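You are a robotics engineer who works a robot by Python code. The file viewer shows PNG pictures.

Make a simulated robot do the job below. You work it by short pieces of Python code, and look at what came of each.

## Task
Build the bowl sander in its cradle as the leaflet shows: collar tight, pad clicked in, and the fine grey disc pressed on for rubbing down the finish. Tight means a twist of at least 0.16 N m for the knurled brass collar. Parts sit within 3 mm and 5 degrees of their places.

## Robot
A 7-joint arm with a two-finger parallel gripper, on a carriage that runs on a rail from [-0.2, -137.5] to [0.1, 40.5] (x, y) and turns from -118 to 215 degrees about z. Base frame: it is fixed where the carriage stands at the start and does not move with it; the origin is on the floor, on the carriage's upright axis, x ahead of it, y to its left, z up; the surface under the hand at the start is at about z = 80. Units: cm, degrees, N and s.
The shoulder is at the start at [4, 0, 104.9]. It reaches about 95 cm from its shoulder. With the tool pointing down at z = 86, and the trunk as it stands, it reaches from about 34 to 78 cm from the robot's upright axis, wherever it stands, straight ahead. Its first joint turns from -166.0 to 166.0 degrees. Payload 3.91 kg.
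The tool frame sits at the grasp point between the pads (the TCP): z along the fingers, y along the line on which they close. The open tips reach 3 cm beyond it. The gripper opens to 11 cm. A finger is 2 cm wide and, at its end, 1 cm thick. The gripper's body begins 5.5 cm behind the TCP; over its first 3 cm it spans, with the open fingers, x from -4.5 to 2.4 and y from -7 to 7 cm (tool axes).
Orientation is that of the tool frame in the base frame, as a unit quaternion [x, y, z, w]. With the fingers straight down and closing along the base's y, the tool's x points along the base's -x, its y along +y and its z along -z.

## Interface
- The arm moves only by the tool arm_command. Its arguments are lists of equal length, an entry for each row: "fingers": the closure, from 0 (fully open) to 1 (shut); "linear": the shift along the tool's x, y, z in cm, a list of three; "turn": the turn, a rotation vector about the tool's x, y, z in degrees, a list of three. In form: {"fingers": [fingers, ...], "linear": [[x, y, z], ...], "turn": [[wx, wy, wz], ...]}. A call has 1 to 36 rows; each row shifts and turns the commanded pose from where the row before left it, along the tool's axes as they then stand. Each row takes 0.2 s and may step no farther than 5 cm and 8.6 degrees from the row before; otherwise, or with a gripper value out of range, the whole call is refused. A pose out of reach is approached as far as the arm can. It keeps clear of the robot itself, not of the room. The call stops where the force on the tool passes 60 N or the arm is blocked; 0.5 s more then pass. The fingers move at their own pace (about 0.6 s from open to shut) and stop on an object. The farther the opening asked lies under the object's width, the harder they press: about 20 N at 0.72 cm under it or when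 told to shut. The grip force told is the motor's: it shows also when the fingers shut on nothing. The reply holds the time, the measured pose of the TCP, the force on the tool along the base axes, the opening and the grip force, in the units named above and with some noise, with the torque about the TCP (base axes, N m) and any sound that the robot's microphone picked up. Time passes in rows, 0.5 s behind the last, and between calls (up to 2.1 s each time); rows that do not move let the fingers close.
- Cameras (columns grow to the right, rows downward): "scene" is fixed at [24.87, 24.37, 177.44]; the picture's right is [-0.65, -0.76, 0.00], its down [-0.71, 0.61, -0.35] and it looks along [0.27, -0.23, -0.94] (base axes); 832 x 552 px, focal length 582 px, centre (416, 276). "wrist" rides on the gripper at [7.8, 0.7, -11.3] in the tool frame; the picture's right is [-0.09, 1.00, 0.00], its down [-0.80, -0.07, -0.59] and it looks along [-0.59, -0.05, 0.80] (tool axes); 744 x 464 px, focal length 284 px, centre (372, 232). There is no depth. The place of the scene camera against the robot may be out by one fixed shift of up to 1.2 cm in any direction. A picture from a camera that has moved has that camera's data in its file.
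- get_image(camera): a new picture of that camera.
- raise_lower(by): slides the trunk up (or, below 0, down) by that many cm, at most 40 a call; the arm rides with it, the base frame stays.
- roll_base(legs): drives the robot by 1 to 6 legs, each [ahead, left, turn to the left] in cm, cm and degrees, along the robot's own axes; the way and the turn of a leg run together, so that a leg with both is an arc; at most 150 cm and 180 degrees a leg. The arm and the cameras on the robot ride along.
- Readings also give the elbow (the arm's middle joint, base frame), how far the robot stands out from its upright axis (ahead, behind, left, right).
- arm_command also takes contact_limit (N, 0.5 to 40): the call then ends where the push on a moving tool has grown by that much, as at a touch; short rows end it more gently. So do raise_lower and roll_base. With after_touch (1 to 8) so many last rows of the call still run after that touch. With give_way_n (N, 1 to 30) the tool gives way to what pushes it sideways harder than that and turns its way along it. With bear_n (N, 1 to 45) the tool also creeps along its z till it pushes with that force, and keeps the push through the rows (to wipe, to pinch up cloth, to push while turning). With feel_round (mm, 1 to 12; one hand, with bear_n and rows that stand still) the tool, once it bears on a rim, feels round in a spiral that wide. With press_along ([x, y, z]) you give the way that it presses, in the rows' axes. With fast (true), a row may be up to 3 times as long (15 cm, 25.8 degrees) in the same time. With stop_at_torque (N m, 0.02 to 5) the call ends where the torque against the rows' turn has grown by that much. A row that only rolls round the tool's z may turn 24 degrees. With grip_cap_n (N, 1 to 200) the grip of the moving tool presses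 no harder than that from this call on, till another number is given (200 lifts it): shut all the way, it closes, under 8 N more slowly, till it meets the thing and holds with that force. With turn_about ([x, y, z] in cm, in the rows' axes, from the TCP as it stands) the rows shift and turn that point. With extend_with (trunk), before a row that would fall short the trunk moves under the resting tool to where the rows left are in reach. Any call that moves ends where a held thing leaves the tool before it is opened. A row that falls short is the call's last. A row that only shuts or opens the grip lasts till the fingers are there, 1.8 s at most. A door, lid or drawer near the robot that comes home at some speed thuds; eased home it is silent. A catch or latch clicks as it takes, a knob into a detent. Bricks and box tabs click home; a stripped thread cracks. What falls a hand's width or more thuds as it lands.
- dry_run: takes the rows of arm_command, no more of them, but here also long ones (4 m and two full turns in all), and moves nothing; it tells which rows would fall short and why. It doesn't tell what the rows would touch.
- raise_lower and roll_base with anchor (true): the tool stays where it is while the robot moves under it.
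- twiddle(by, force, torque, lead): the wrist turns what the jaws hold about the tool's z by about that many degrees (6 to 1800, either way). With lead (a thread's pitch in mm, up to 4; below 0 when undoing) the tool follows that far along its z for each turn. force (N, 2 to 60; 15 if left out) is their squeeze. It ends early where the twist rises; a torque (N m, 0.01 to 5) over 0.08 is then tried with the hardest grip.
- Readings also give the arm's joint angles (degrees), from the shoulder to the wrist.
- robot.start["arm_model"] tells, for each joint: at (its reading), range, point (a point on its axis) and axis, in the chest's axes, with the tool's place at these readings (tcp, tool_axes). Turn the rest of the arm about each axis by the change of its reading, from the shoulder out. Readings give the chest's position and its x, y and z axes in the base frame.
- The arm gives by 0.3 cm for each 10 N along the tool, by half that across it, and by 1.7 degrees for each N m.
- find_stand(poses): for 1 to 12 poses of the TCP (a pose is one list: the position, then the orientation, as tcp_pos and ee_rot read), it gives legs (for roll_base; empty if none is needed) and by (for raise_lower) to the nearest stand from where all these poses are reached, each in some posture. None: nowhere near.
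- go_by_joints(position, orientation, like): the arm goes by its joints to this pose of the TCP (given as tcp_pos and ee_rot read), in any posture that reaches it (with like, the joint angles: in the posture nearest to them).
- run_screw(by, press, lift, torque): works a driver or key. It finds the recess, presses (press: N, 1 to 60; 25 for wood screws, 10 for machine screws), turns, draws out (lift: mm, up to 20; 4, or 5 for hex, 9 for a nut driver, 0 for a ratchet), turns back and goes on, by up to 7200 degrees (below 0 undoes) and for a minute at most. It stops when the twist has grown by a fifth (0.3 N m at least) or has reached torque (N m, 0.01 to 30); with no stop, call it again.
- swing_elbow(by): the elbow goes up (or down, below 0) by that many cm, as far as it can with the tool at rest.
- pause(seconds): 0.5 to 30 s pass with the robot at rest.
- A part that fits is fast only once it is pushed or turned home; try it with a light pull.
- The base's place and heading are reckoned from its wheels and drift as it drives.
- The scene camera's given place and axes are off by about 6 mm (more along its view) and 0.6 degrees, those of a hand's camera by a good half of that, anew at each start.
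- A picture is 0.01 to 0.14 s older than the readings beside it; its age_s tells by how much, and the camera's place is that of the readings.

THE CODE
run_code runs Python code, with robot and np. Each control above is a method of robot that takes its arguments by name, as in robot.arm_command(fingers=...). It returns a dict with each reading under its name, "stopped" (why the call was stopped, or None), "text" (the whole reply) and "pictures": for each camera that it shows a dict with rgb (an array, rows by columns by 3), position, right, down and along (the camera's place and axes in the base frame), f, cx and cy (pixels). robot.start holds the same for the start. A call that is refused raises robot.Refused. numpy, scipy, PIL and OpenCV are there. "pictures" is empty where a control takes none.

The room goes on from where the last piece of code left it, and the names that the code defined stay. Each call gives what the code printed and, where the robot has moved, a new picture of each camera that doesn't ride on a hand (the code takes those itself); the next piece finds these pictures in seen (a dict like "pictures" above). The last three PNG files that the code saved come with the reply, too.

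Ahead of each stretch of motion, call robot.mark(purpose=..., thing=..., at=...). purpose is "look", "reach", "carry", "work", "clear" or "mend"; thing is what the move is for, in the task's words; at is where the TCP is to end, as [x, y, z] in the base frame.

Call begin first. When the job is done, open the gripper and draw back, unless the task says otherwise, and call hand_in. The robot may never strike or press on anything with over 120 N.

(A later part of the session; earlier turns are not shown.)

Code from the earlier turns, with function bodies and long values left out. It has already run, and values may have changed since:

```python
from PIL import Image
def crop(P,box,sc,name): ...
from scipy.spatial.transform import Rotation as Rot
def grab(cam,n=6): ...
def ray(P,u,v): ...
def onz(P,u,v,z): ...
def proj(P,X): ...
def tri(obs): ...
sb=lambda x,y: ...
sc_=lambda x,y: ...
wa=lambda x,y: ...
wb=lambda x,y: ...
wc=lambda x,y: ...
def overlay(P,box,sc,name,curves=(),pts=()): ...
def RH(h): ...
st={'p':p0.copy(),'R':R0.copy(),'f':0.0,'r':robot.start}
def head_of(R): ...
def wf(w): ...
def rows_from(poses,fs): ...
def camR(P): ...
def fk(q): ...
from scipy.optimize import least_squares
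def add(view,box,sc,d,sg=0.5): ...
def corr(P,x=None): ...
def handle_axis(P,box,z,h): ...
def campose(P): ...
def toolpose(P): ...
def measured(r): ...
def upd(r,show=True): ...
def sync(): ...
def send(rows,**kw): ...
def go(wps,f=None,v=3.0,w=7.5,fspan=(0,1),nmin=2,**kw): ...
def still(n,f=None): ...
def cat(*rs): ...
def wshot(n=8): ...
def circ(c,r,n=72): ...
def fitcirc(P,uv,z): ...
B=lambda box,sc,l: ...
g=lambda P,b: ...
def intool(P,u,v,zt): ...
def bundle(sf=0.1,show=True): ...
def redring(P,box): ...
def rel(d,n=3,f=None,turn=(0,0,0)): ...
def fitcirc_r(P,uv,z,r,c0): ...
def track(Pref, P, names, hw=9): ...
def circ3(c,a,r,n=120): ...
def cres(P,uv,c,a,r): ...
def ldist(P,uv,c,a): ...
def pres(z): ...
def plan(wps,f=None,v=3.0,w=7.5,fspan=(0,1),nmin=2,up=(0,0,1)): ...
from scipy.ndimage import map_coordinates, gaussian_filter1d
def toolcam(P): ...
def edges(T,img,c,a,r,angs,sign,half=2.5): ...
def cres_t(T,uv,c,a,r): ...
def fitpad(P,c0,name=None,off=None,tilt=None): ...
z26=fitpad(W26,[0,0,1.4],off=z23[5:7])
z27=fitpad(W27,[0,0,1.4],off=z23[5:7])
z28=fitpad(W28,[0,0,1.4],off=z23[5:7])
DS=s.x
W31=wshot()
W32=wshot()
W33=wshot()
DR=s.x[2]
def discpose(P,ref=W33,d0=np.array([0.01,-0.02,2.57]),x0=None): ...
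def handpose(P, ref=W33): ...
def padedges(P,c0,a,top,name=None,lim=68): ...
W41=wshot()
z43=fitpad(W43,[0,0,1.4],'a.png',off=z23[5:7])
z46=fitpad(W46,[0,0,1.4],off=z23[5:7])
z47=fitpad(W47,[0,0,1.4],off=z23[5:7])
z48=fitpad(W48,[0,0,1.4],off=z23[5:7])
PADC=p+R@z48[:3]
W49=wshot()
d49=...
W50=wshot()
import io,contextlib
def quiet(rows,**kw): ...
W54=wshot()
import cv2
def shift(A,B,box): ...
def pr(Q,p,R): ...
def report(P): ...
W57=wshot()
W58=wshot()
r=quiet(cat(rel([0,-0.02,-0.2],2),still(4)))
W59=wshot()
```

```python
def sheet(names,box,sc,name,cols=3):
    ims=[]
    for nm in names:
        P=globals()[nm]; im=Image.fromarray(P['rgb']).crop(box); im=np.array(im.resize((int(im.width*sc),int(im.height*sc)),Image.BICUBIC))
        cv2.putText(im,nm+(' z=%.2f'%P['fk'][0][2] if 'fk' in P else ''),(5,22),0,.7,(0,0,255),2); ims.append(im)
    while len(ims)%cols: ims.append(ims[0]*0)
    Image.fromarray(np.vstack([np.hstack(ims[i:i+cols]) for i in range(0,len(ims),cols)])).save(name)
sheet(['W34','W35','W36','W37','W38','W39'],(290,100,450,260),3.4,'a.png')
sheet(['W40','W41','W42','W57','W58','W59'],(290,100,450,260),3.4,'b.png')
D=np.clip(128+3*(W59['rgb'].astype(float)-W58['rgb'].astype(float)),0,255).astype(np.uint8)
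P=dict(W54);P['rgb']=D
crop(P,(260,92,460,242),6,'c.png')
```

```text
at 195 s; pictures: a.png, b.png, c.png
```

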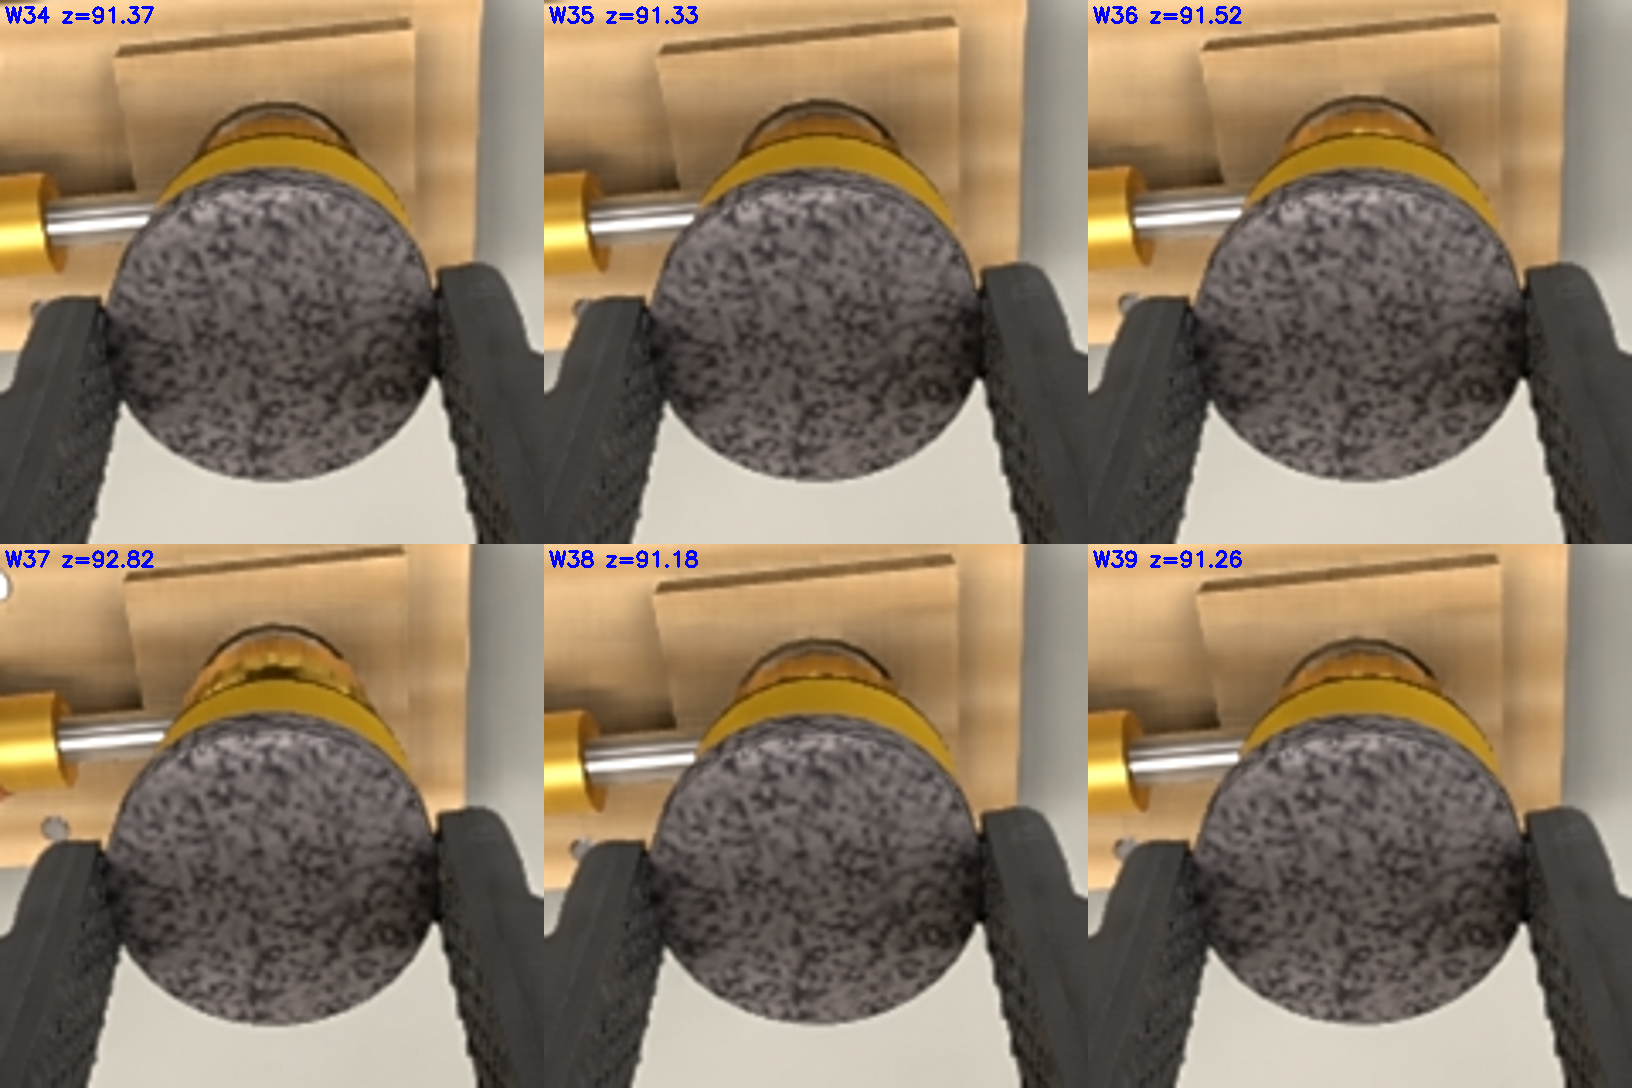

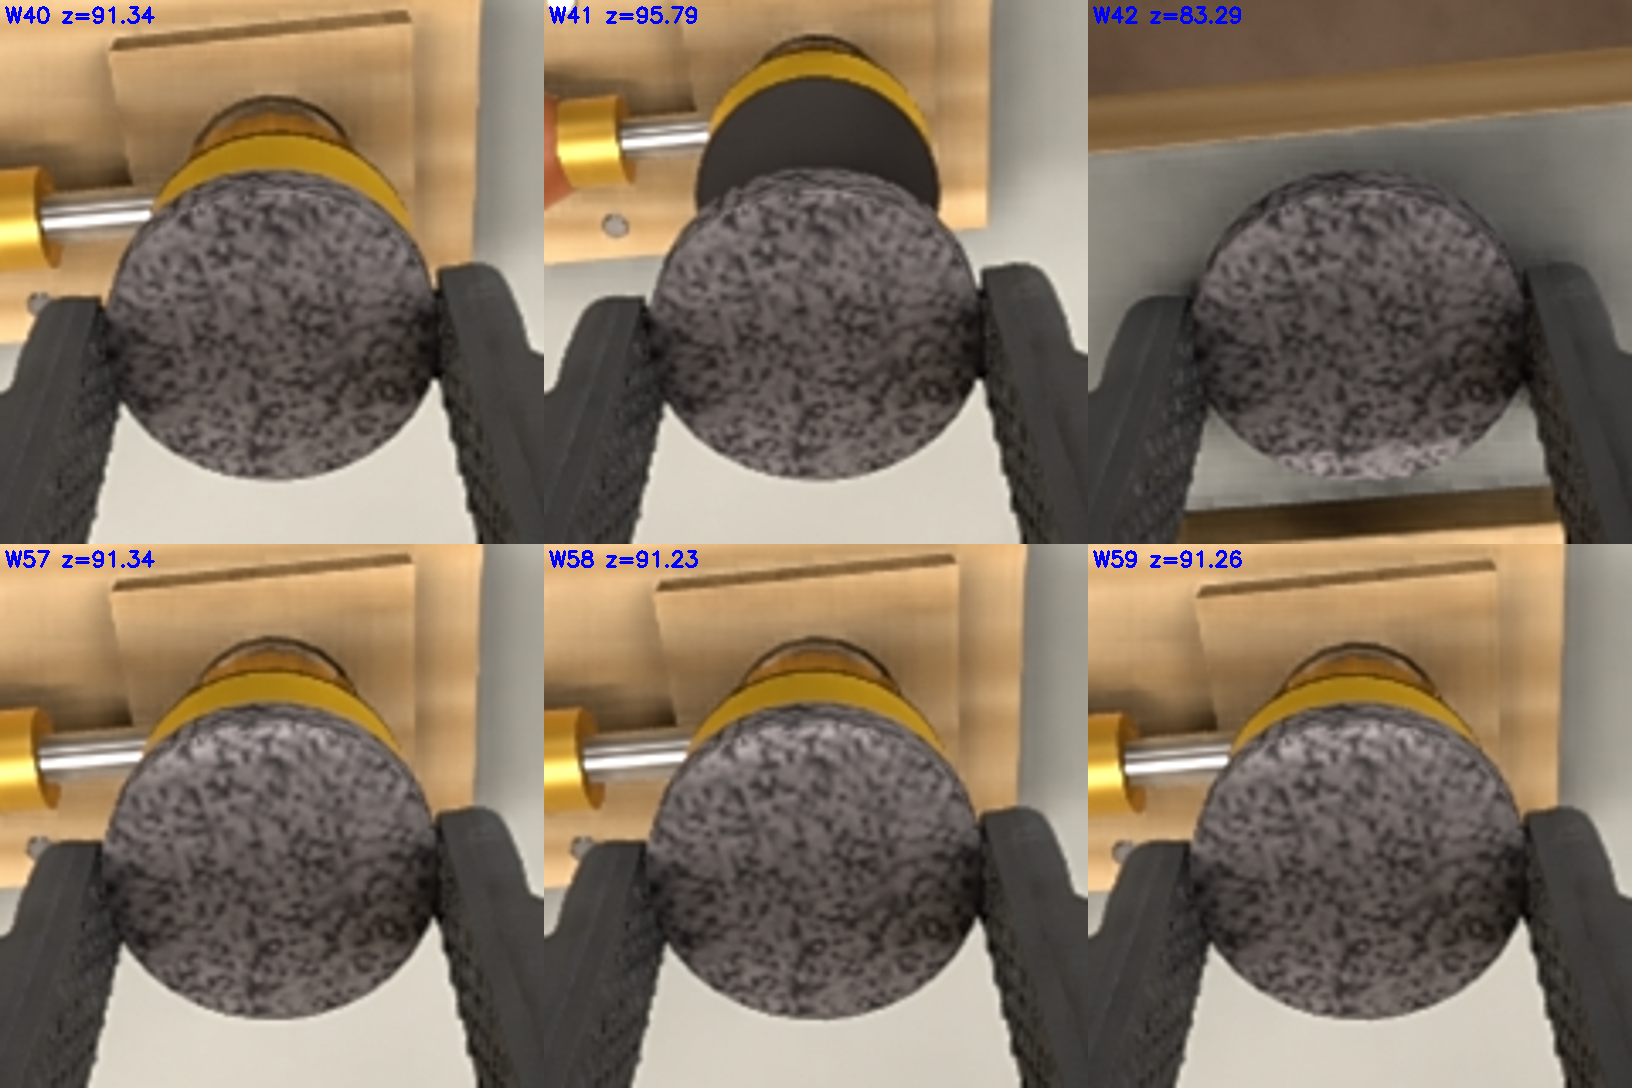

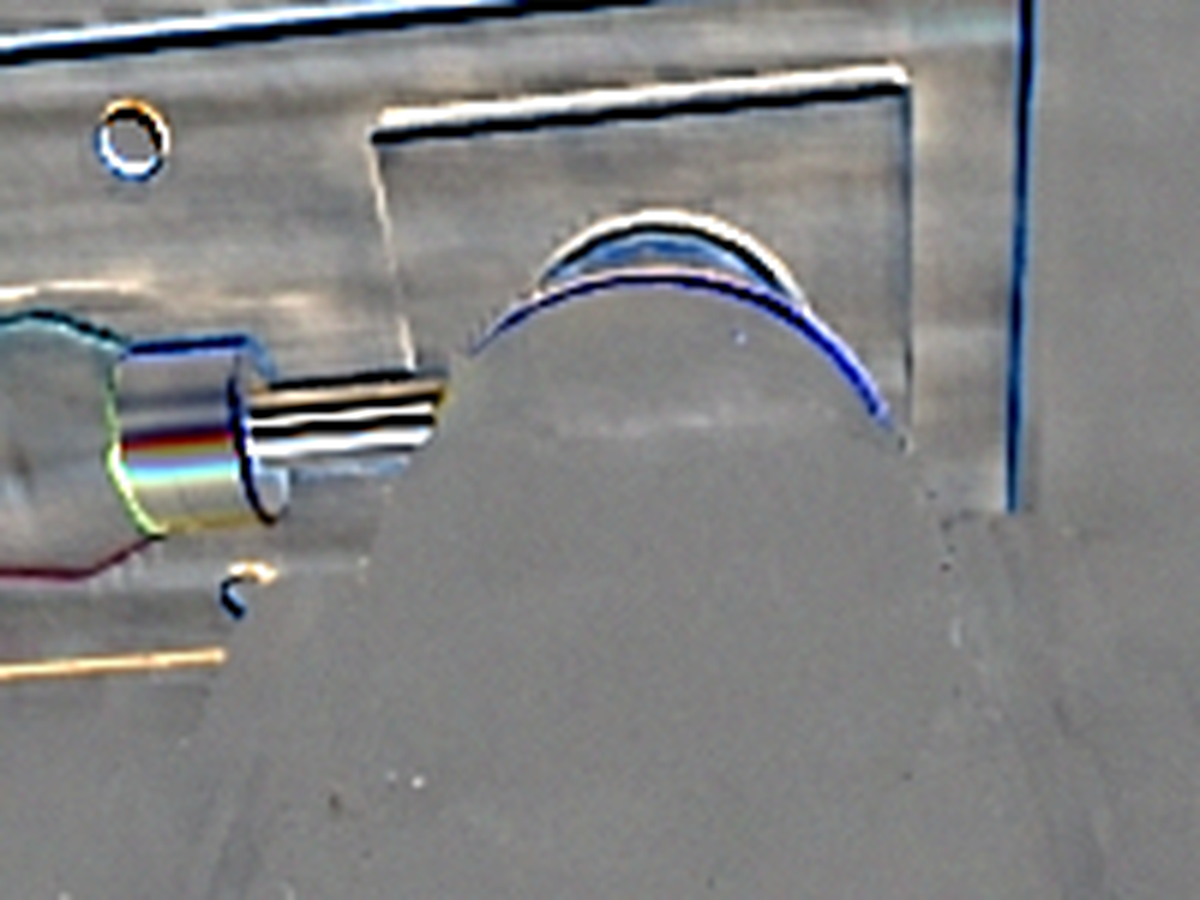

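```python
for nm in ('W33','W34','W35','W36','W37','W38','W39','W40','W42','W52','W53','W57','W58','W59'):
    P=globals()[nm]
    best=min((discpose(P,x0=np.array([x,0,0,0,0,0])) for x in (0.001,.15)),key=lambda t:t[2])
    p,R=handpose(P)
    with contextlib.redirect_stdout(io.StringIO()): c=padedges(P,best[0]+[0,0,1.0],np.array([0,0,1.]),False)
    print(nm,best[0],best[1],'hand',p,'fk',P['fk'][0],'disc',p+R@best[0], R@best[1],'pad-disc',c-best[0], 'gw',P['gw'])
print(W32['fk'][0],W31['fk'][0],W50['fk'][0],W49['fk'][0], DS, d49)
print(z26,z27,z28,z43,z46,z47,z48)
for nm in ('W26','W27','W28','W29','W43','W44','W45','W46','W47','W48'):
    P=globals()[nm]; print(nm,P['fk'][0],handpose(P)[0],P['gw'])
```

```text
W33 [ 0.01 -0.02  2.57] [-0.  0.  1.] hand [47.629  7.434 92.355] fk [47.63   7.435 92.354] disc [47.61   7.417 89.785] [-0.003  0.001 -1.   ] pad-disc [0.227 0.05  1.   ] gw 5.19
W34 [ 0.01  -0.02   2.569] [ 0. -0.  1.] hand [47.554  7.336 91.383] fk [47.586  7.348 91.37 ] disc [47.545  7.327 88.814] [-0.     0.004 -1.   ] pad-disc [-0.011  0.088  1.   ] gw 5.19
W35 [ 0.011 -0.02   2.543] [ 0.008 -0.     1.   ] hand [47.596  7.321 91.316] fk [47.689  7.433 91.326] disc [47.588  7.316 88.773] [-0.006  0.006 -1.   ] pad-disc [-0.005  0.087  1.   ] gw 5.19
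W36 [ 0.01  -0.02   2.544] [ 0.008 -0.     1.   ] hand [47.641  7.457 91.563] fk [47.661  7.388 91.525] disc [47.627  7.429 89.019] [-0.009 -0.003 -1.   ] pad-disc [0.008 0.087 1.   ] gw 5.19
W37 [ 0.011 -0.02   2.543] [ 0.008 -0.     1.   ] hand [47.602  7.39  92.762] fk [47.624  7.456 92.82 ] disc [47.59   7.369 90.219] [-0.008 -0.001 -1.   ] pad-disc [-0.006  0.097  1.   ] gw 5.19
W38 [ 0.002 -0.02   2.508] [ 0.033 -0.     0.999] hand [47.681  7.385 91.26 ] fk [47.713  7.432 91.183] disc [47.696  7.372 88.753] [-0.026  0.002 -1.   ] pad-disc [0.058 0.094 1.   ] gw 5.19
W39 [ 0.002 -0.02   2.508] [ 0.033 -0.001  0.999] hand [47.688  7.382 91.254] fk [47.815  7.449 91.265] disc [47.704  7.37  88.746] [-0.026  0.003 -1.   ] pad-disc [0.06  0.091 1.   ] gw 5.19
W40 [ 0.001 -0.02   2.509] [ 0.033 -0.001  0.999] hand [47.506  7.427 91.251] fk [47.582  7.446 91.34 ] disc [47.568  7.404 88.743] [-0.008 -0.002 -1.   ] pad-disc [0.06 0.09 1.  ] gw 5.19
W42 [ 0.004 -0.019  2.505] [ 0.037 -0.002  0.999] hand [41.17   7.832 81.537] fk [39.709  7.145 83.292] disc [41.405  7.726 79.045] [ 0.059 -0.036 -0.998] pad-disc [-0.107 -0.016  1.   ] gw 5.19
W52 [ 0.163 -0.021  2.569] [0.002 0.002 1.   ] hand [47.714  7.326 91.414] fk [47.79   7.348 91.31 ] disc [47.553  7.302 88.845] [-0.002  0.002 -1.   ] pad-disc [0.026 0.129 1.   ] gw 5.19
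W53 [ 0.163 -0.021  2.569] [0.002 0.003 1.   ] hand [47.702  7.328 91.385] fk [47.774  7.33  91.334] disc [47.544  7.306 88.816] [-0.001  0.002 -1.   ] pad-disc [0.026 0.13  1.   ] gw 5.19
W57 [ 0.168 -0.023  2.504] [0.009 0.004 1.   ] hand [47.717  7.43  91.332] fk [47.785  7.442 91.343] disc [47.559  7.398 88.828] [-0.006  0.    -1.   ] pad-disc [ 0.011 -0.009  1.   ] gw 5.19
W58 [ 0.167 -0.023  2.505] [0.009 0.004 1.   ] hand [47.702  7.422 91.328] fk [47.738  7.417 91.234] disc [47.547  7.394 88.822] [-0.004  0.001 -1.   ] pad-disc [ 0.012 -0.006  1.   ] gw 5.19
W59 [ 0.167 -0.021  2.505] [0.009 0.003 1.   ] hand [47.601  7.485 91.385] fk [47.726  7.479 91.263] disc [47.442  7.465 88.88 ] [-0.005  0.004 -1.   ] pad-disc [-0.059 -0.075  1.   ] gw 5.19
[40.028  7.276 83.262] [40.006  7.352 83.355] [39.922  7.294 83.362] [39.795  7.129 85.107] [39.99   7.32  80.692  2.688] [(325.85714285714283, 184.28571428571428), (332.14285714285717, 205.42857142857144), (348.57142857142856, 218.85714285714286), (371.7142857142857, 224.57142857142856), (394.2857142857143, 218.85714285714286), (410.2857142857143, 204.28571428571428), (417.2857142857143, 183.57142857142856), (411.1428571428571, 162.14285714285714), (395.0, 147.85714285714286), (371.7142857142857, 142.28571428571428), (350.0, 147.42857142857144), (333.57142857142856, 161.42857142857144)]
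[-0.014 -0.017  1.437 -0.009 -0.006  0.17   1.837] [ 0.003 -0.017  1.408 -0.005 -0.006  0.17   1.837] [ 0.013 -0.016  1.386 -0.006 -0.005  0.17   1.837] [-0.146  0.057  1.503  0.004  0.002  0.17   1.837] [-0.119 -0.029  1.424  0.006  0.002  0.17   1.837] [-0.11  -0.031  1.406  0.009  0.002  0.17   1.837] [-0.053 -0.036  1.312  0.006  0.001  0.17   1.837]
W26 [47.717  7.371 93.692] [47.838  7.214 93.488] 4.87
W27 [47.624  7.359 92.491] [47.765  7.39  92.878] 4.87
W28 [47.54   7.358 89.144] [47.546  7.062 88.782] 4.87
W29 [47.513  7.374 89.427] [47.455  6.962 88.695] 4.87
W43 [47.449  7.386 89.358] [47.337  7.397 89.304] 6.78
W44 [47.459  7.531 89.203] [47.485  7.504 89.102] 4.88
W45 [47.587  7.527 89.554] [47.516  7.541 89.454] 4.88
W46 [47.529  7.456 93.814] [47.509  7.45  93.825] 4.88
W47 [47.518  7.504 89.265] [47.505  7.479 89.15 ] 4.88
W48 [47.515  7.494 89.129] [47.51   7.459 89.11 ] 6.79
at 195 s; pictures: none, as the robot has not moved
```

```python
for nm,x in (('W33',.001),('W34',.001),('W37',.001),('W55',.15),('W58',.15)):
    P=globals()[nm]; d,ax,_=discpose(P,x0=np.array([x,0,0,0,0,0])); T=toolcam(W33); im=P['rgb'].astype(float)
    yl=im[...,1]-1.3*im[...,2]
    e=edges(T,yl,d+ax*.9,ax,DR,np.arange(-35,36,2),1,3)
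    s=least_squares(lambda t:cres_t(T,e,d+ax*t[0],ax,DR),[.9],loss='soft_l1',f_scale=.2)
    print(nm,'thickness',s.x,np.std(s.fun))
for nm,zz in (('W26',z26),('W27',z27),('W28',z28),('W43',z43),('W46',z46),('W47',z47),('W48',z48)):
    P=globals()[nm]; a=np.r_[zz[3:5],1]; print(nm,zz[:3],end=' '); padedges(P,zz[:3],a,False)
P=W58; d,ax,_=discpose(P,x0=np.array([.15,0,0,0,0,0])); T=toolcam(W33); T['rgb']=P['rgb']
overlay(T,(310,120,430,240),10,'a.png',[circ3(d+ax*k,ax,DR) for k in (0,.8,1.0)]+[circ3(d+ax*(1.02+1.837),ax,2.5)])
sheet(['W30','W31','W32','W43','W48','W49'],(270,80,470,280),2.8,'b.png')
```

```text
W33 thickness [1.083] 1.2938647988496017
W34 thickness [0.843] 0.4527114391974008
W37 thickness [0.836] 0.4603441130154516
W55 thickness [0.841] 0.4182357995229545
W58 thickness [0.842] 0.3985947062963945
W26 [-0.014 -0.017  1.437] fixed z [ 0.071 -0.016  1.437] 0.54 free [ 0.089 -0.014  1.383] 0.53
W27 [ 0.003 -0.017  1.408] fixed z [ 0.054 -0.017  1.408] 0.83 free [0.261 0.021 0.691] 0.66
W28 [ 0.013 -0.016  1.386] fixed z [ 0.036 -0.024  1.386] 0.78 free [0.198 0.011 0.854] 0.66
W43 [-0.146  0.057  1.503] fixed z [-0.132  0.07   1.503] 0.78 free [0.01  0.093 1.084] 0.7
W46 [-0.119 -0.029  1.424] fixed z [-0.067 -0.022  1.424] 0.84 free [-0.016 -0.013  1.25 ] 0.78
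W47 [-0.11  -0.031  1.406] fixed z [-0.089 -0.016  1.406] 0.84 free [0.036 0.009 1.024] 0.73
W48 [-0.053 -0.036  1.312] fixed z [-0.05  -0.025  1.312] 0.78 free [0.122 0.012 0.788] 0.68
at 195 s; pictures: a.png, b.png
```

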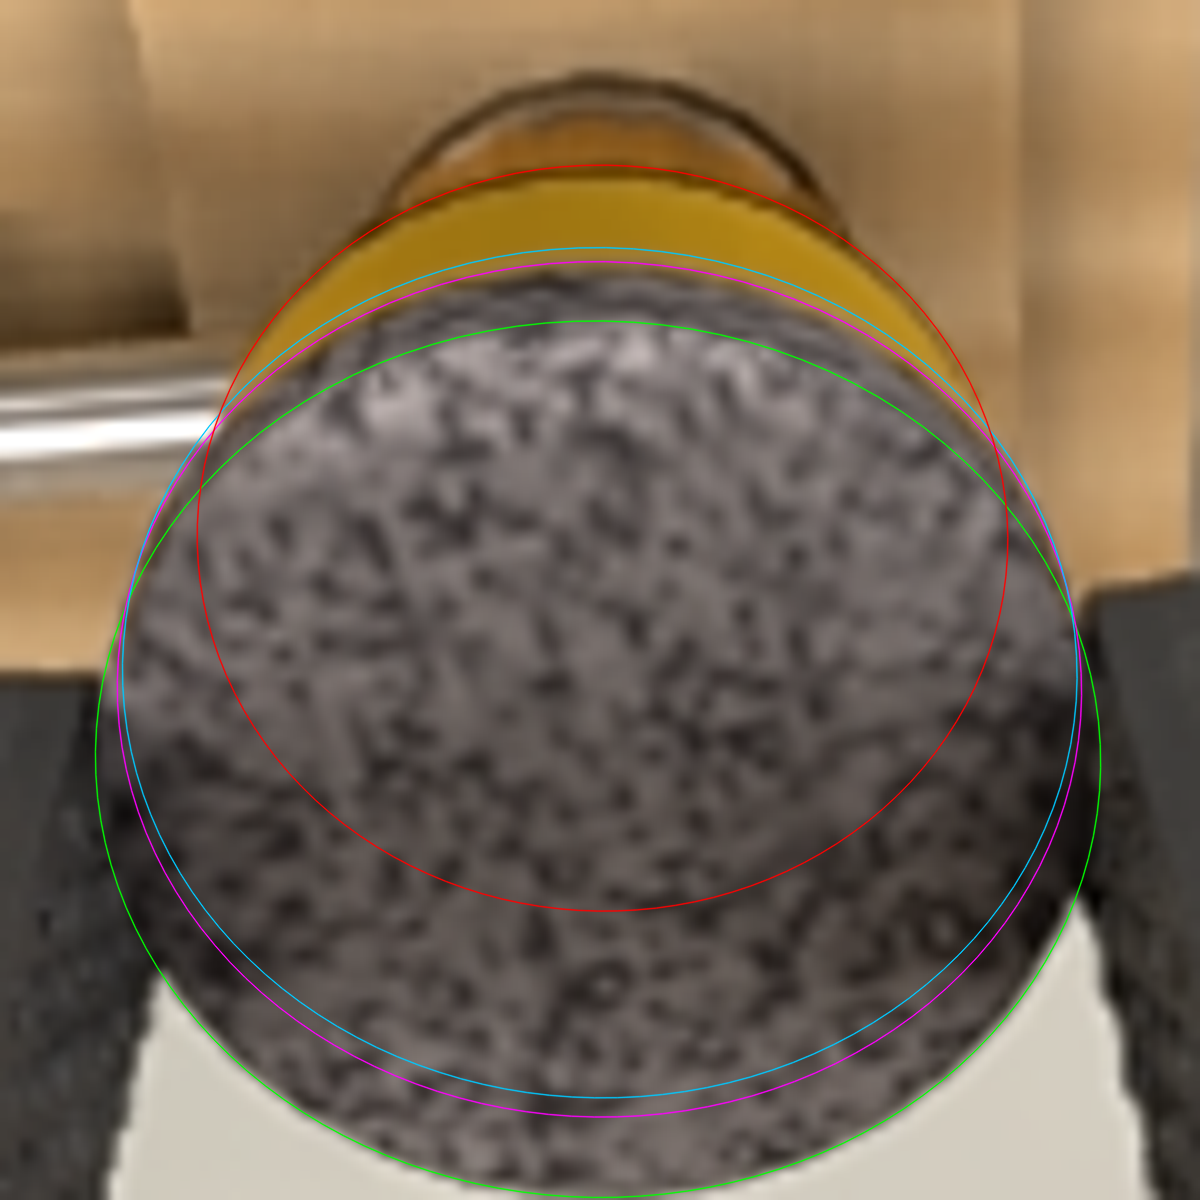

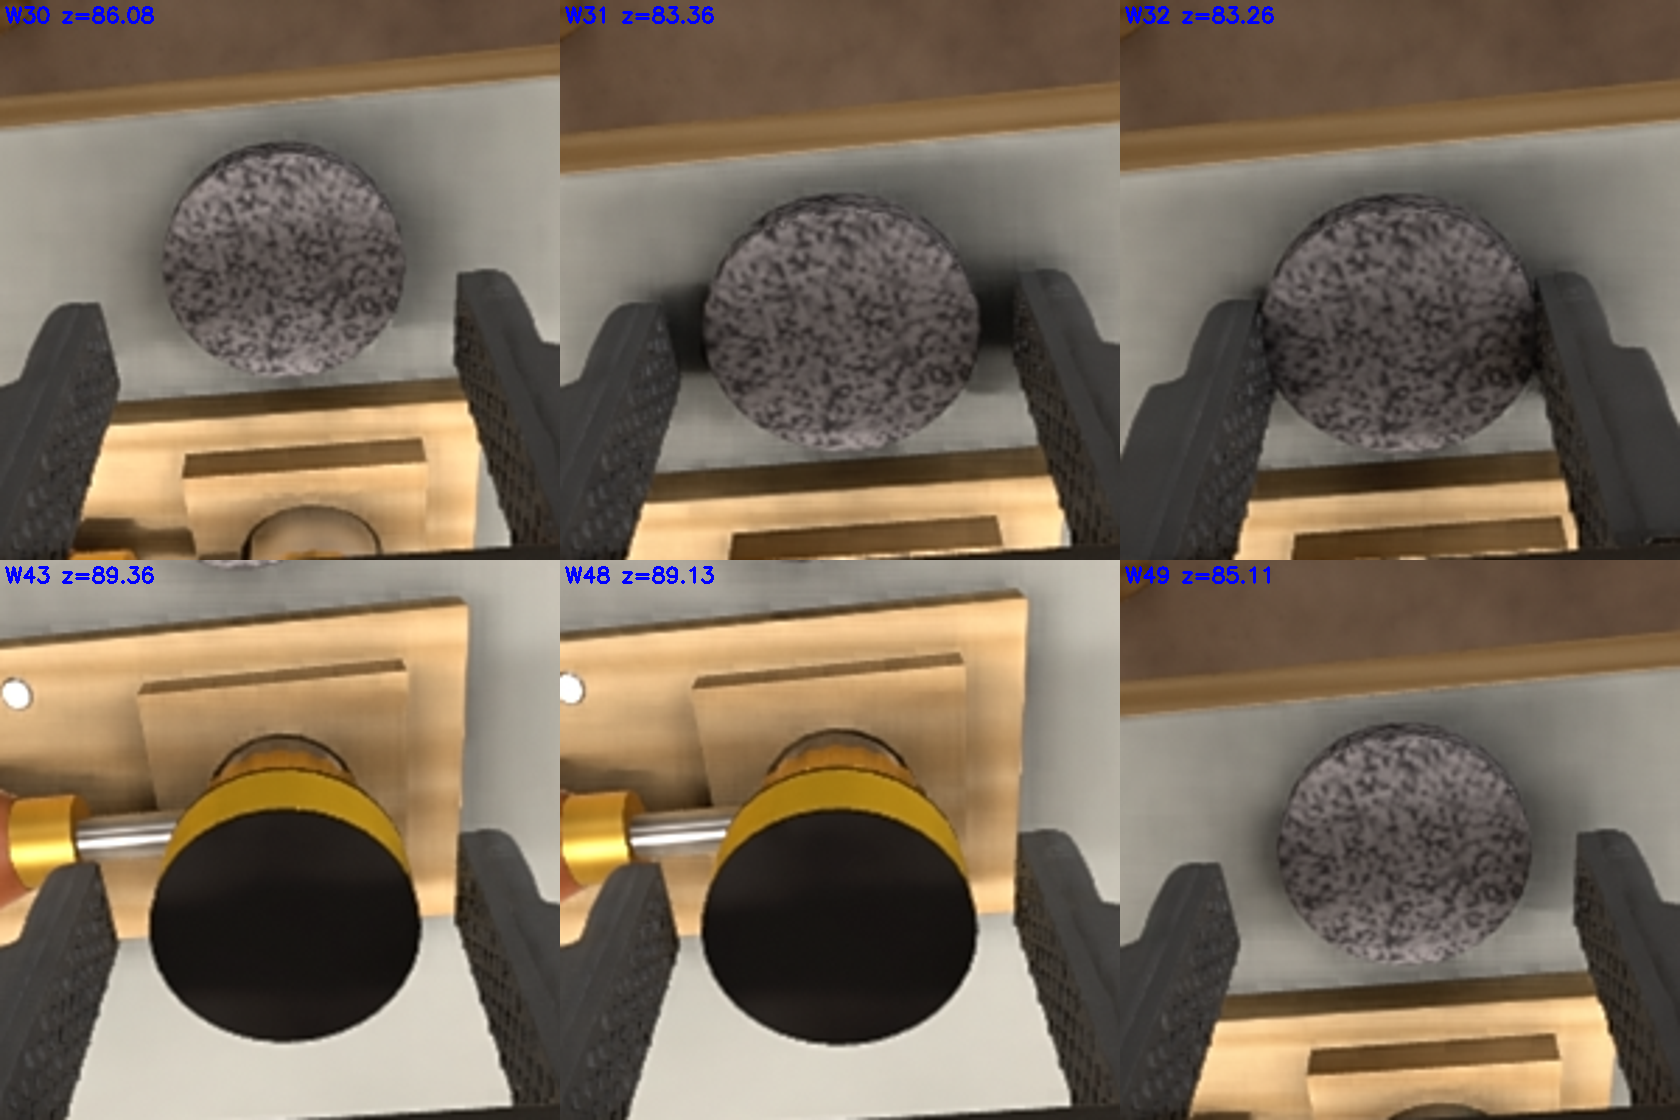

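```python
crop(W58,(0,0,744,464),2.2,'a.png')
crop(W41,(0,0,744,464),2.2,'b.png')
S59=grab('scene',12)
crop(S59,(370,280,450,350),16,'c.png')
```

```text
at 195 s; pictures: a.png, b.png, c.png
```

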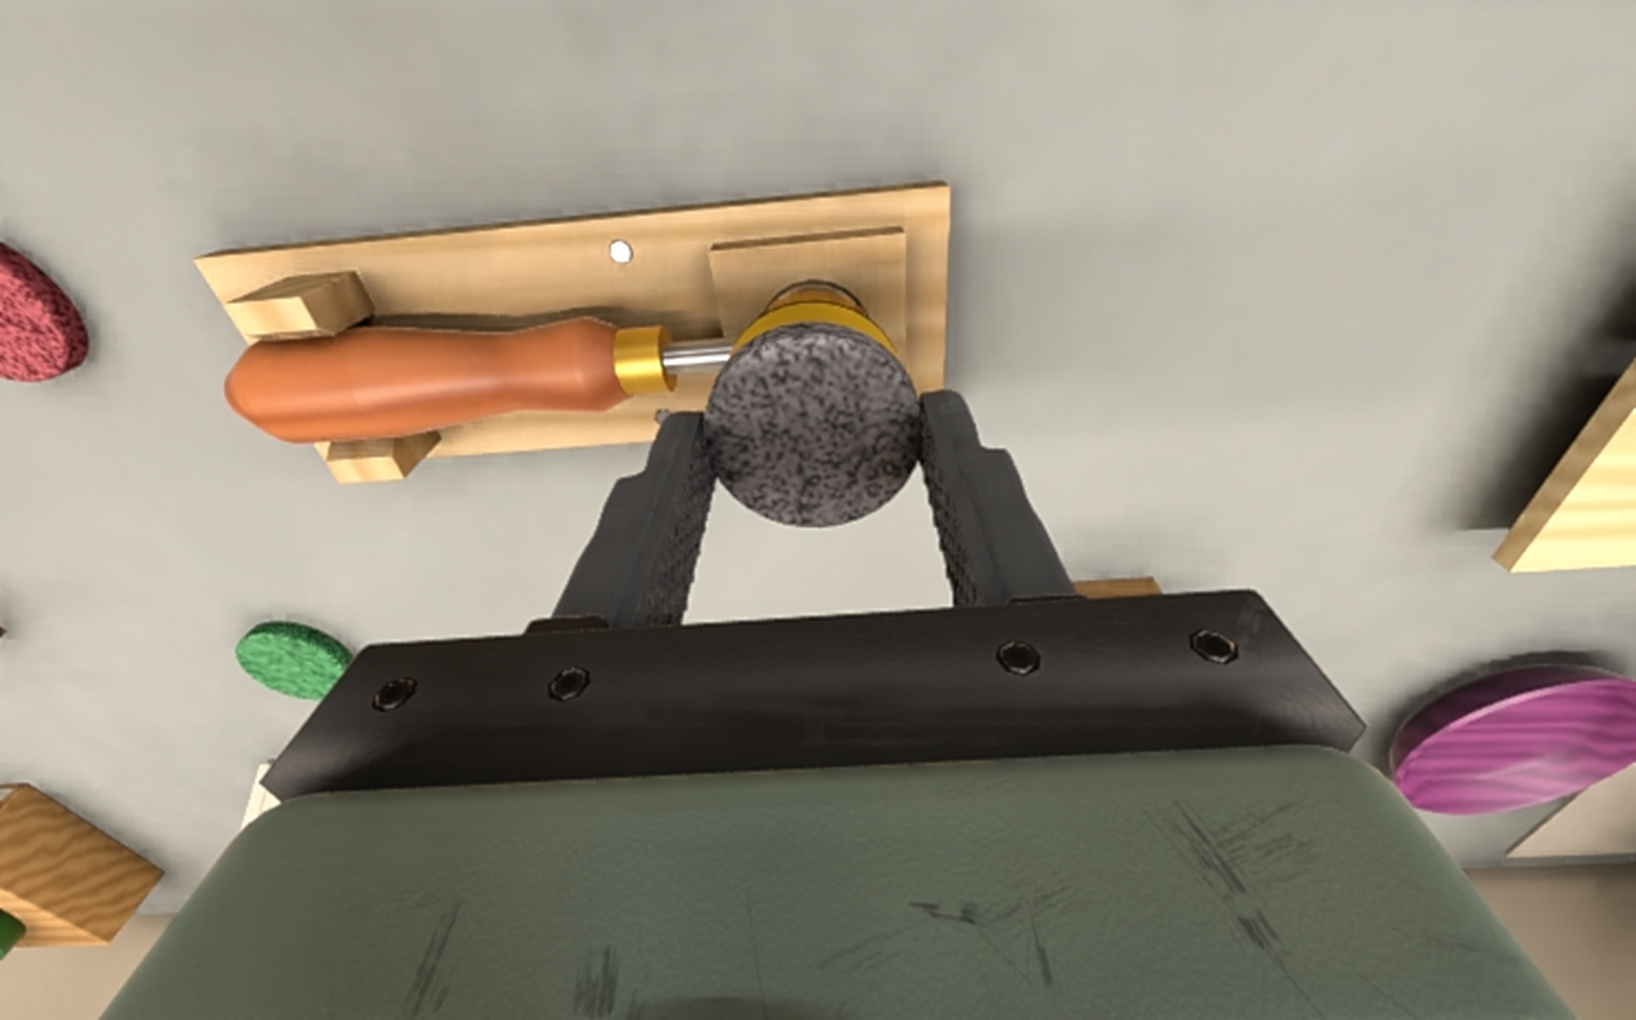

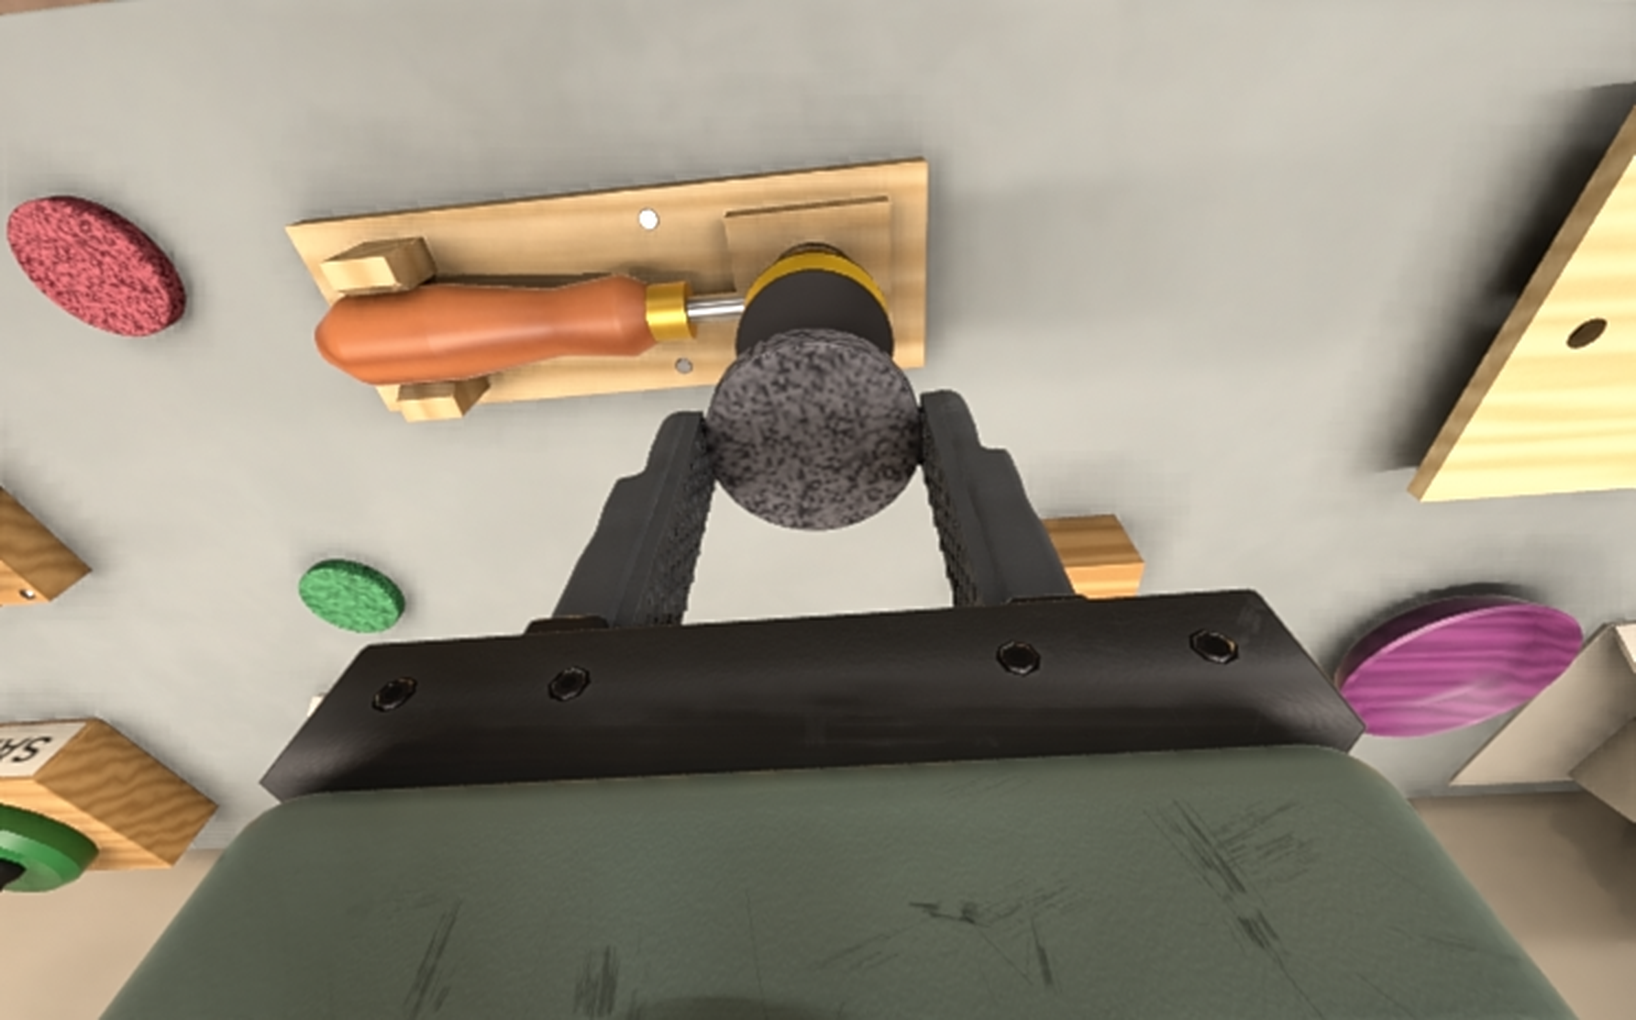

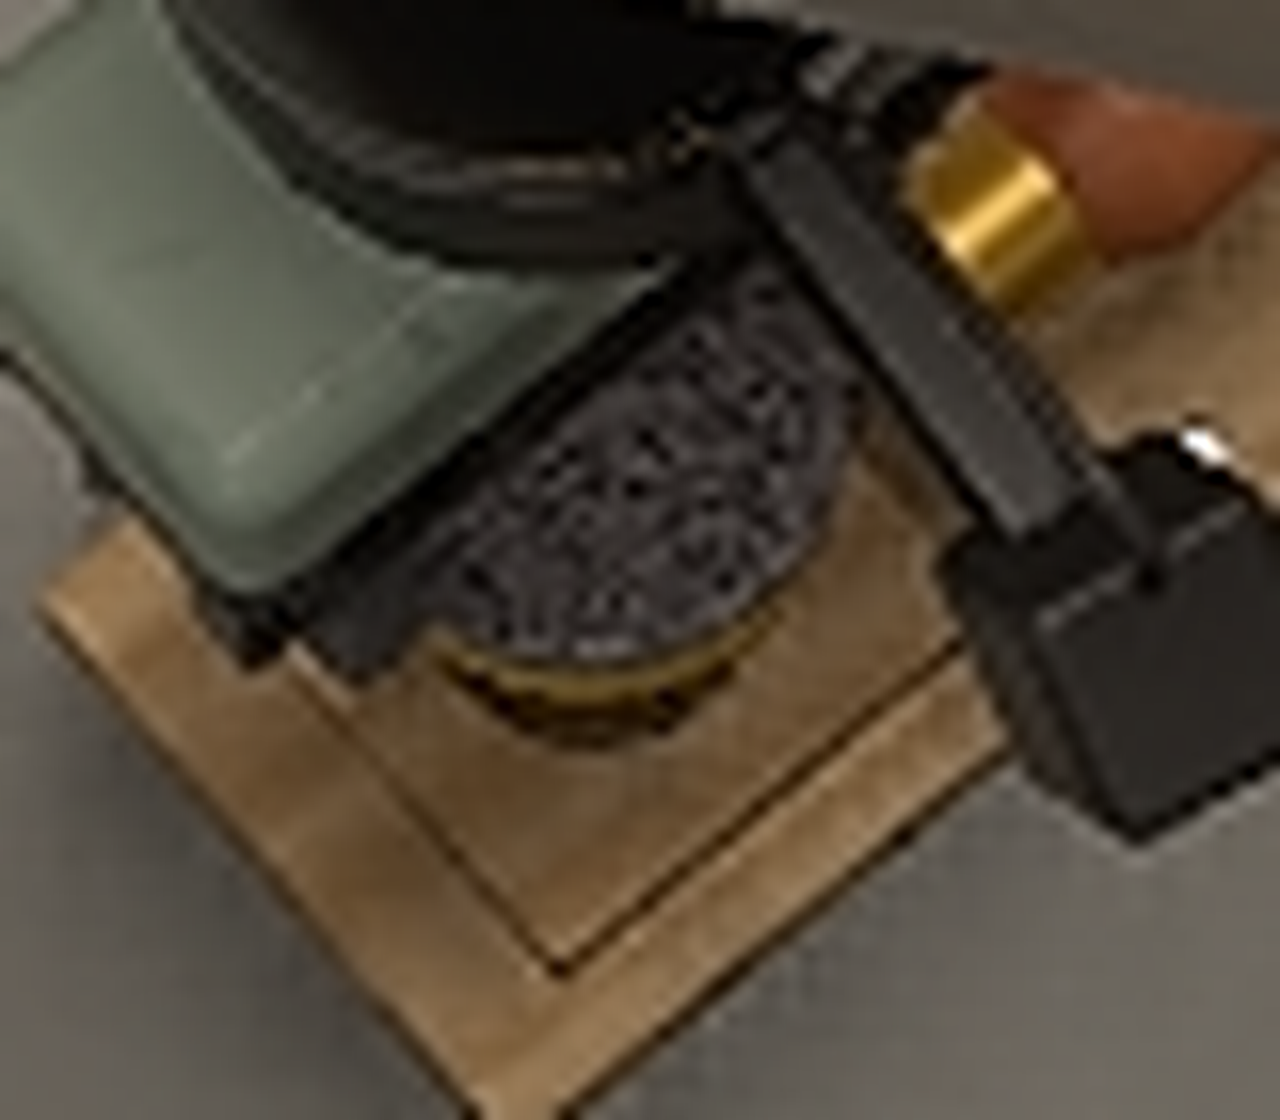

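```python
from scipy.ndimage import spline_filter
REF=W58; pREF,RREF=handpose(W58); TC=toolcam(W33)
polys=[([(14,262),(60,290),(92,345),(60,384),(14,384)],80.7),
       ([(232,655),(262,618),(320,622),(340,648),(305,690),(260,692)],80.7),
       ([(1490,555),(1615,385),(1615,572),(1510,578)],81.3),
       ([(1400,730),(1480,680),(1615,675),(1615,755),(1470,816),(1410,790)],82.0),
       ([(190,252),(690,205),(690,290),(380,290),(370,262),(220,295)],81.0),
       ([(690,200),(956,175),(956,375),(925,375),(915,215),(690,230)],81.0),
       ([(703,238),(912,220),(912,320),(870,275),(760,275),(715,325)],82.0),
       ([(225,298),(300,290),(322,328),(240,336)],84.6),
       ([(328,460),(395,455),(410,484),(335,490)],84.6),
       ([(14,790),(165,872),(112,946),(30,930)],81.5)]
Qs=[];UV=[];GI=[]
for i,(pl,zz) in enumerate(polys):
    m=np.zeros((464,744),np.uint8); cv2.fillPoly(m,[np.round(np.array(pl)/2.2).astype(np.int32)],1)
    vv,uu=np.nonzero(m); uv=np.c_[uu+.5,vv+.5]
    d=(TC['along']+np.outer((uv[:,0]-TC['cx'])/TC['f'],TC['right'])+np.outer((uv[:,1]-TC['cy'])/TC['f'],TC['down']))@RREF.T; o=pREF+RREF@TC['position']
    Qs.append(o+d*((zz-o[2])/d[:,2])[:,None]);UV.append(uv);GI.append(np.full(len(uv),i))
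QW=np.vstack(Qs);UV=np.vstack(UV);GI=np.concatenate(GI)
def hp2(P):
    G=np.log(P['rgb'].astype(float)@[.3,.59,.11]+20);return spline_filter(cv2.GaussianBlur(G,(0,0),1.0)-cv2.GaussianBlur(G,(0,0),3))
smp=lambda G,uv:map_coordinates(G,[uv[:,1]-.5,uv[:,0]-.5],order=3,prefilter=False,mode='nearest')
r0REF=smp(hp2(REF),UV)
def hand2(P):
    p,R=handpose(P);G=hp2(P)
    f=lambda z:smp(G,proj(TC,(QW-p-z[:3])@(Rot.from_rotvec(z[3:]).as_matrix()@R)))-r0REF
    s=least_squares(f,np.full(6,1e-4),x_scale=[.05]*3+[.003]*3,loss='soft_l1',f_scale=.02)
    return p+s.x[:3],Rot.from_rotvec(s.x[3:]).as_matrix()@R,np.std(s.fun)/np.std(r0REF)
HP={}
for nm in ('W33','W34','W35','W36','W37','W38','W39','W40','W51','W52','W53','W54','W55','W56','W57','W58','W59'):
    P=globals()[nm]
    best=min((discpose(P,x0=np.array([x,0,0,0,0,0])) for x in (0.001,.15)),key=lambda t:t[2])
    p,R,e=hand2(P);HP[nm]=(p,R,best)
    print(nm,'hand',p,'e%.2f'%e,'disc',p+R@best[0], R@best[1])
```

```text
W33 hand [47.611  7.456 92.406] e0.22 disc [47.594  7.442 89.836] [-0.002  0.002 -1.   ]
W34 hand [47.569  7.349 91.392] e0.14 disc [47.555  7.337 88.823] [-0.002  0.003 -1.   ]
W35 hand [47.589  7.343 91.361] e0.14 disc [47.581  7.331 88.818] [-0.006  0.003 -1.   ]
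W36 hand [47.641  7.429 91.584] e0.15 disc [47.626  7.406 89.04 ] [-0.01  -0.001 -1.   ]
W37 hand [47.6    7.407 92.835] e0.28 disc [47.584  7.387 90.292] [-0.01 -0.   -1.  ]
W38 hand [47.682  7.392 91.294] e0.12 disc [47.695  7.375 88.786] [-0.027  0.001 -1.   ]
W39 hand [47.696  7.392 91.283] e0.11 disc [47.709  7.376 88.776] [-0.027  0.001 -1.   ]
W40 hand [47.502  7.432 91.313] e0.15 disc [47.563  7.406 88.805] [-0.009 -0.004 -1.   ]
W51 hand [47.618  7.556 91.924] e0.17 disc [47.455  7.532 89.353] [-0.002  0.002 -1.   ]
W52 hand [47.72   7.328 91.387] e0.10 disc [47.558  7.305 88.818] [-0.002  0.002 -1.   ]
W53 hand [47.709  7.325 91.392] e0.10 disc [47.548  7.302 88.823] [-0.002  0.002 -1.   ]
W54 hand [47.672  7.297 91.5  ] e0.13 disc [47.509  7.273 88.932] [-0.002  0.001 -1.   ]
W55 hand [47.67   7.302 91.6  ] e0.13 disc [47.508  7.278 89.031] [-0.002  0.001 -1.   ]
W56 hand [47.671  7.416 91.697] e0.13 disc [47.508  7.392 89.129] [-0.003  0.001 -1.   ]
W57 hand [47.715  7.421 91.32 ] e0.06 disc [47.558  7.392 88.816] [-0.005  0.002 -1.   ]
W58 hand [47.702  7.422 91.328] e0.00 disc [47.547  7.394 88.822] [-0.004  0.001 -1.   ]
W59 hand [47.64   7.497 91.347] e0.14 disc [47.472  7.473 88.843] [-0.009  0.002 -1.   ]
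at 195 s; pictures: none, as the robot has not moved
```

```python
print(st['r']['text'][:260])
def rep2(P):
    p,R,e=hand2(P); d=discpose(P,x0=np.array([.15,0,-.05,0,0,0]))
    with contextlib.redirect_stdout(io.StringIO()): c=padedges(P,R.T@(PADC-p),R.T@np.array([0,0,-1.]),False)
    print('hand',p,'disc(tool)',d[0],'disc w',p+R@d[0],R@d[1],'pad w',p+R@c,'pad-disc (tool)',c-d[0])
robot.mark(purpose='mend', thing='fine grey disc', at=[47.71,7.43,91.35])
r=quiet(cat(rel([-0.05,-0.07,-5.0],5),still(4),rel([0,0,4.55],7),still(2)))
W60=wshot(); rep2(W60)
```

```text
clock: 195.0
tcp_pos: [47.74, 7.55, 91.27]
ee_rot: [-0.002, 1.0, 0.0, 0.0]
contact_force: [-0.5, 0.2, 0.1]
mean force: [-0.08, 0.14, 0.04]
wrist_torque: [-0.02, 0.01, 0.0]
grip_width: 5.19
grip_force: 19.9
joint angles: [-13.2, 24.7, -4.1, 117.5, 2.6, 37.9, 7.
198.7 [47.77, 7.39, 91.84] [0.2, 0.08, 0.11] [0.03, -0.01, 0.01] None None
hand [47.699  7.466 91.851] disc(tool) [ 0.168 -0.022  2.504] disc w [47.531  7.442 89.347] [-0.009  0.002 -1.   ] pad w [47.546  7.414 87.799] pad-disc (tool) [-0.014 -0.026  1.549]
at 199 s; pictures: scene
```

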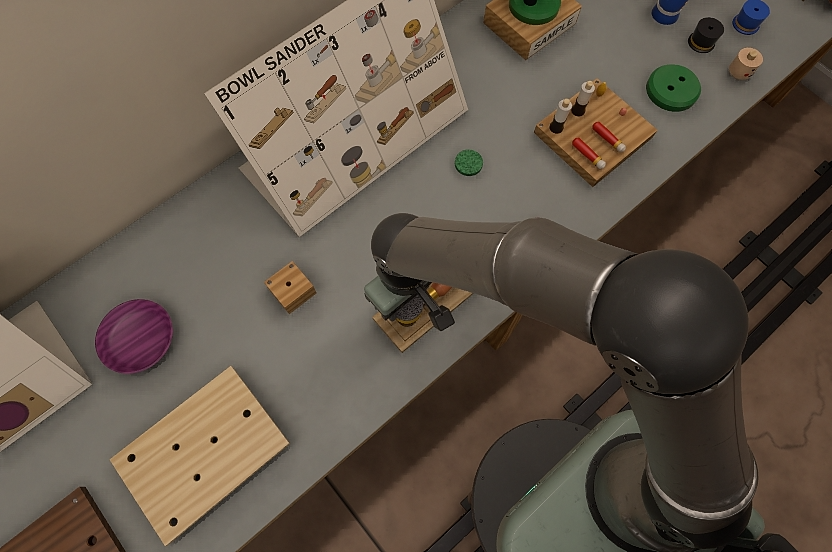

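```python
RAMP=[]
for d,n in ((0.45,5),(0.15,5),(0.15,6),(0.15,6)):
    r=quiet(cat(rel([0,0,d],n),still(3)))
    P=wshot(); RAMP.append(P); rep2(P)
    if r.get('heard') or r['stopped']: print(r['text']); break
```

```text
200.4 [47.89, 7.3, 91.31] [-0.6, -0.14, 3.16] [-0.02, 0.02, 0.0] None None
hand [47.779  7.384 91.333] disc(tool) [ 0.168 -0.021  2.503] disc w [47.614  7.36  88.83 ] [-0.008  0.002 -1.   ] pad w [47.543  7.387 87.799] pad-disc (tool) [0.072 0.028 1.031]
202.1 [47.89, 7.3, 91.31] [-0.74, 0.1, 5.15] [0.01, 0.02, 0.01] None None
hand [47.776  7.384 91.331] disc(tool) [ 0.168 -0.022  2.503] disc w [47.612  7.36  88.828] [-0.007  0.002 -1.   ] pad w [47.543  7.388 87.799] pad-disc (tool) [0.07  0.03  1.029]
204.0 [47.87, 7.31, 91.31] [-0.13, -1.42, 9.58] [-0.06, -0.01, -0.01] None None
hand [47.753  7.395 91.324] disc(tool) [ 0.168 -0.023  2.504] disc w [47.596  7.367 88.82 ] [-0.003  0.001 -1.   ] pad w [47.533  7.393 87.798] pad-disc (tool) [0.067 0.029 1.021]
205.9 [47.89, 7.31, 91.3] [-1.34, -0.24, 12.73] [-0.01, 0.05, -0.01] None None
hand [47.779  7.39  91.324] disc(tool) [ 0.168 -0.022  2.503] disc w [47.616  7.366 88.821] [-0.006  0.002 -1.   ] pad w [47.545  7.392 87.799] pad-disc (tool) [0.073 0.028 1.022]
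at 206 s; pictures: scene
```

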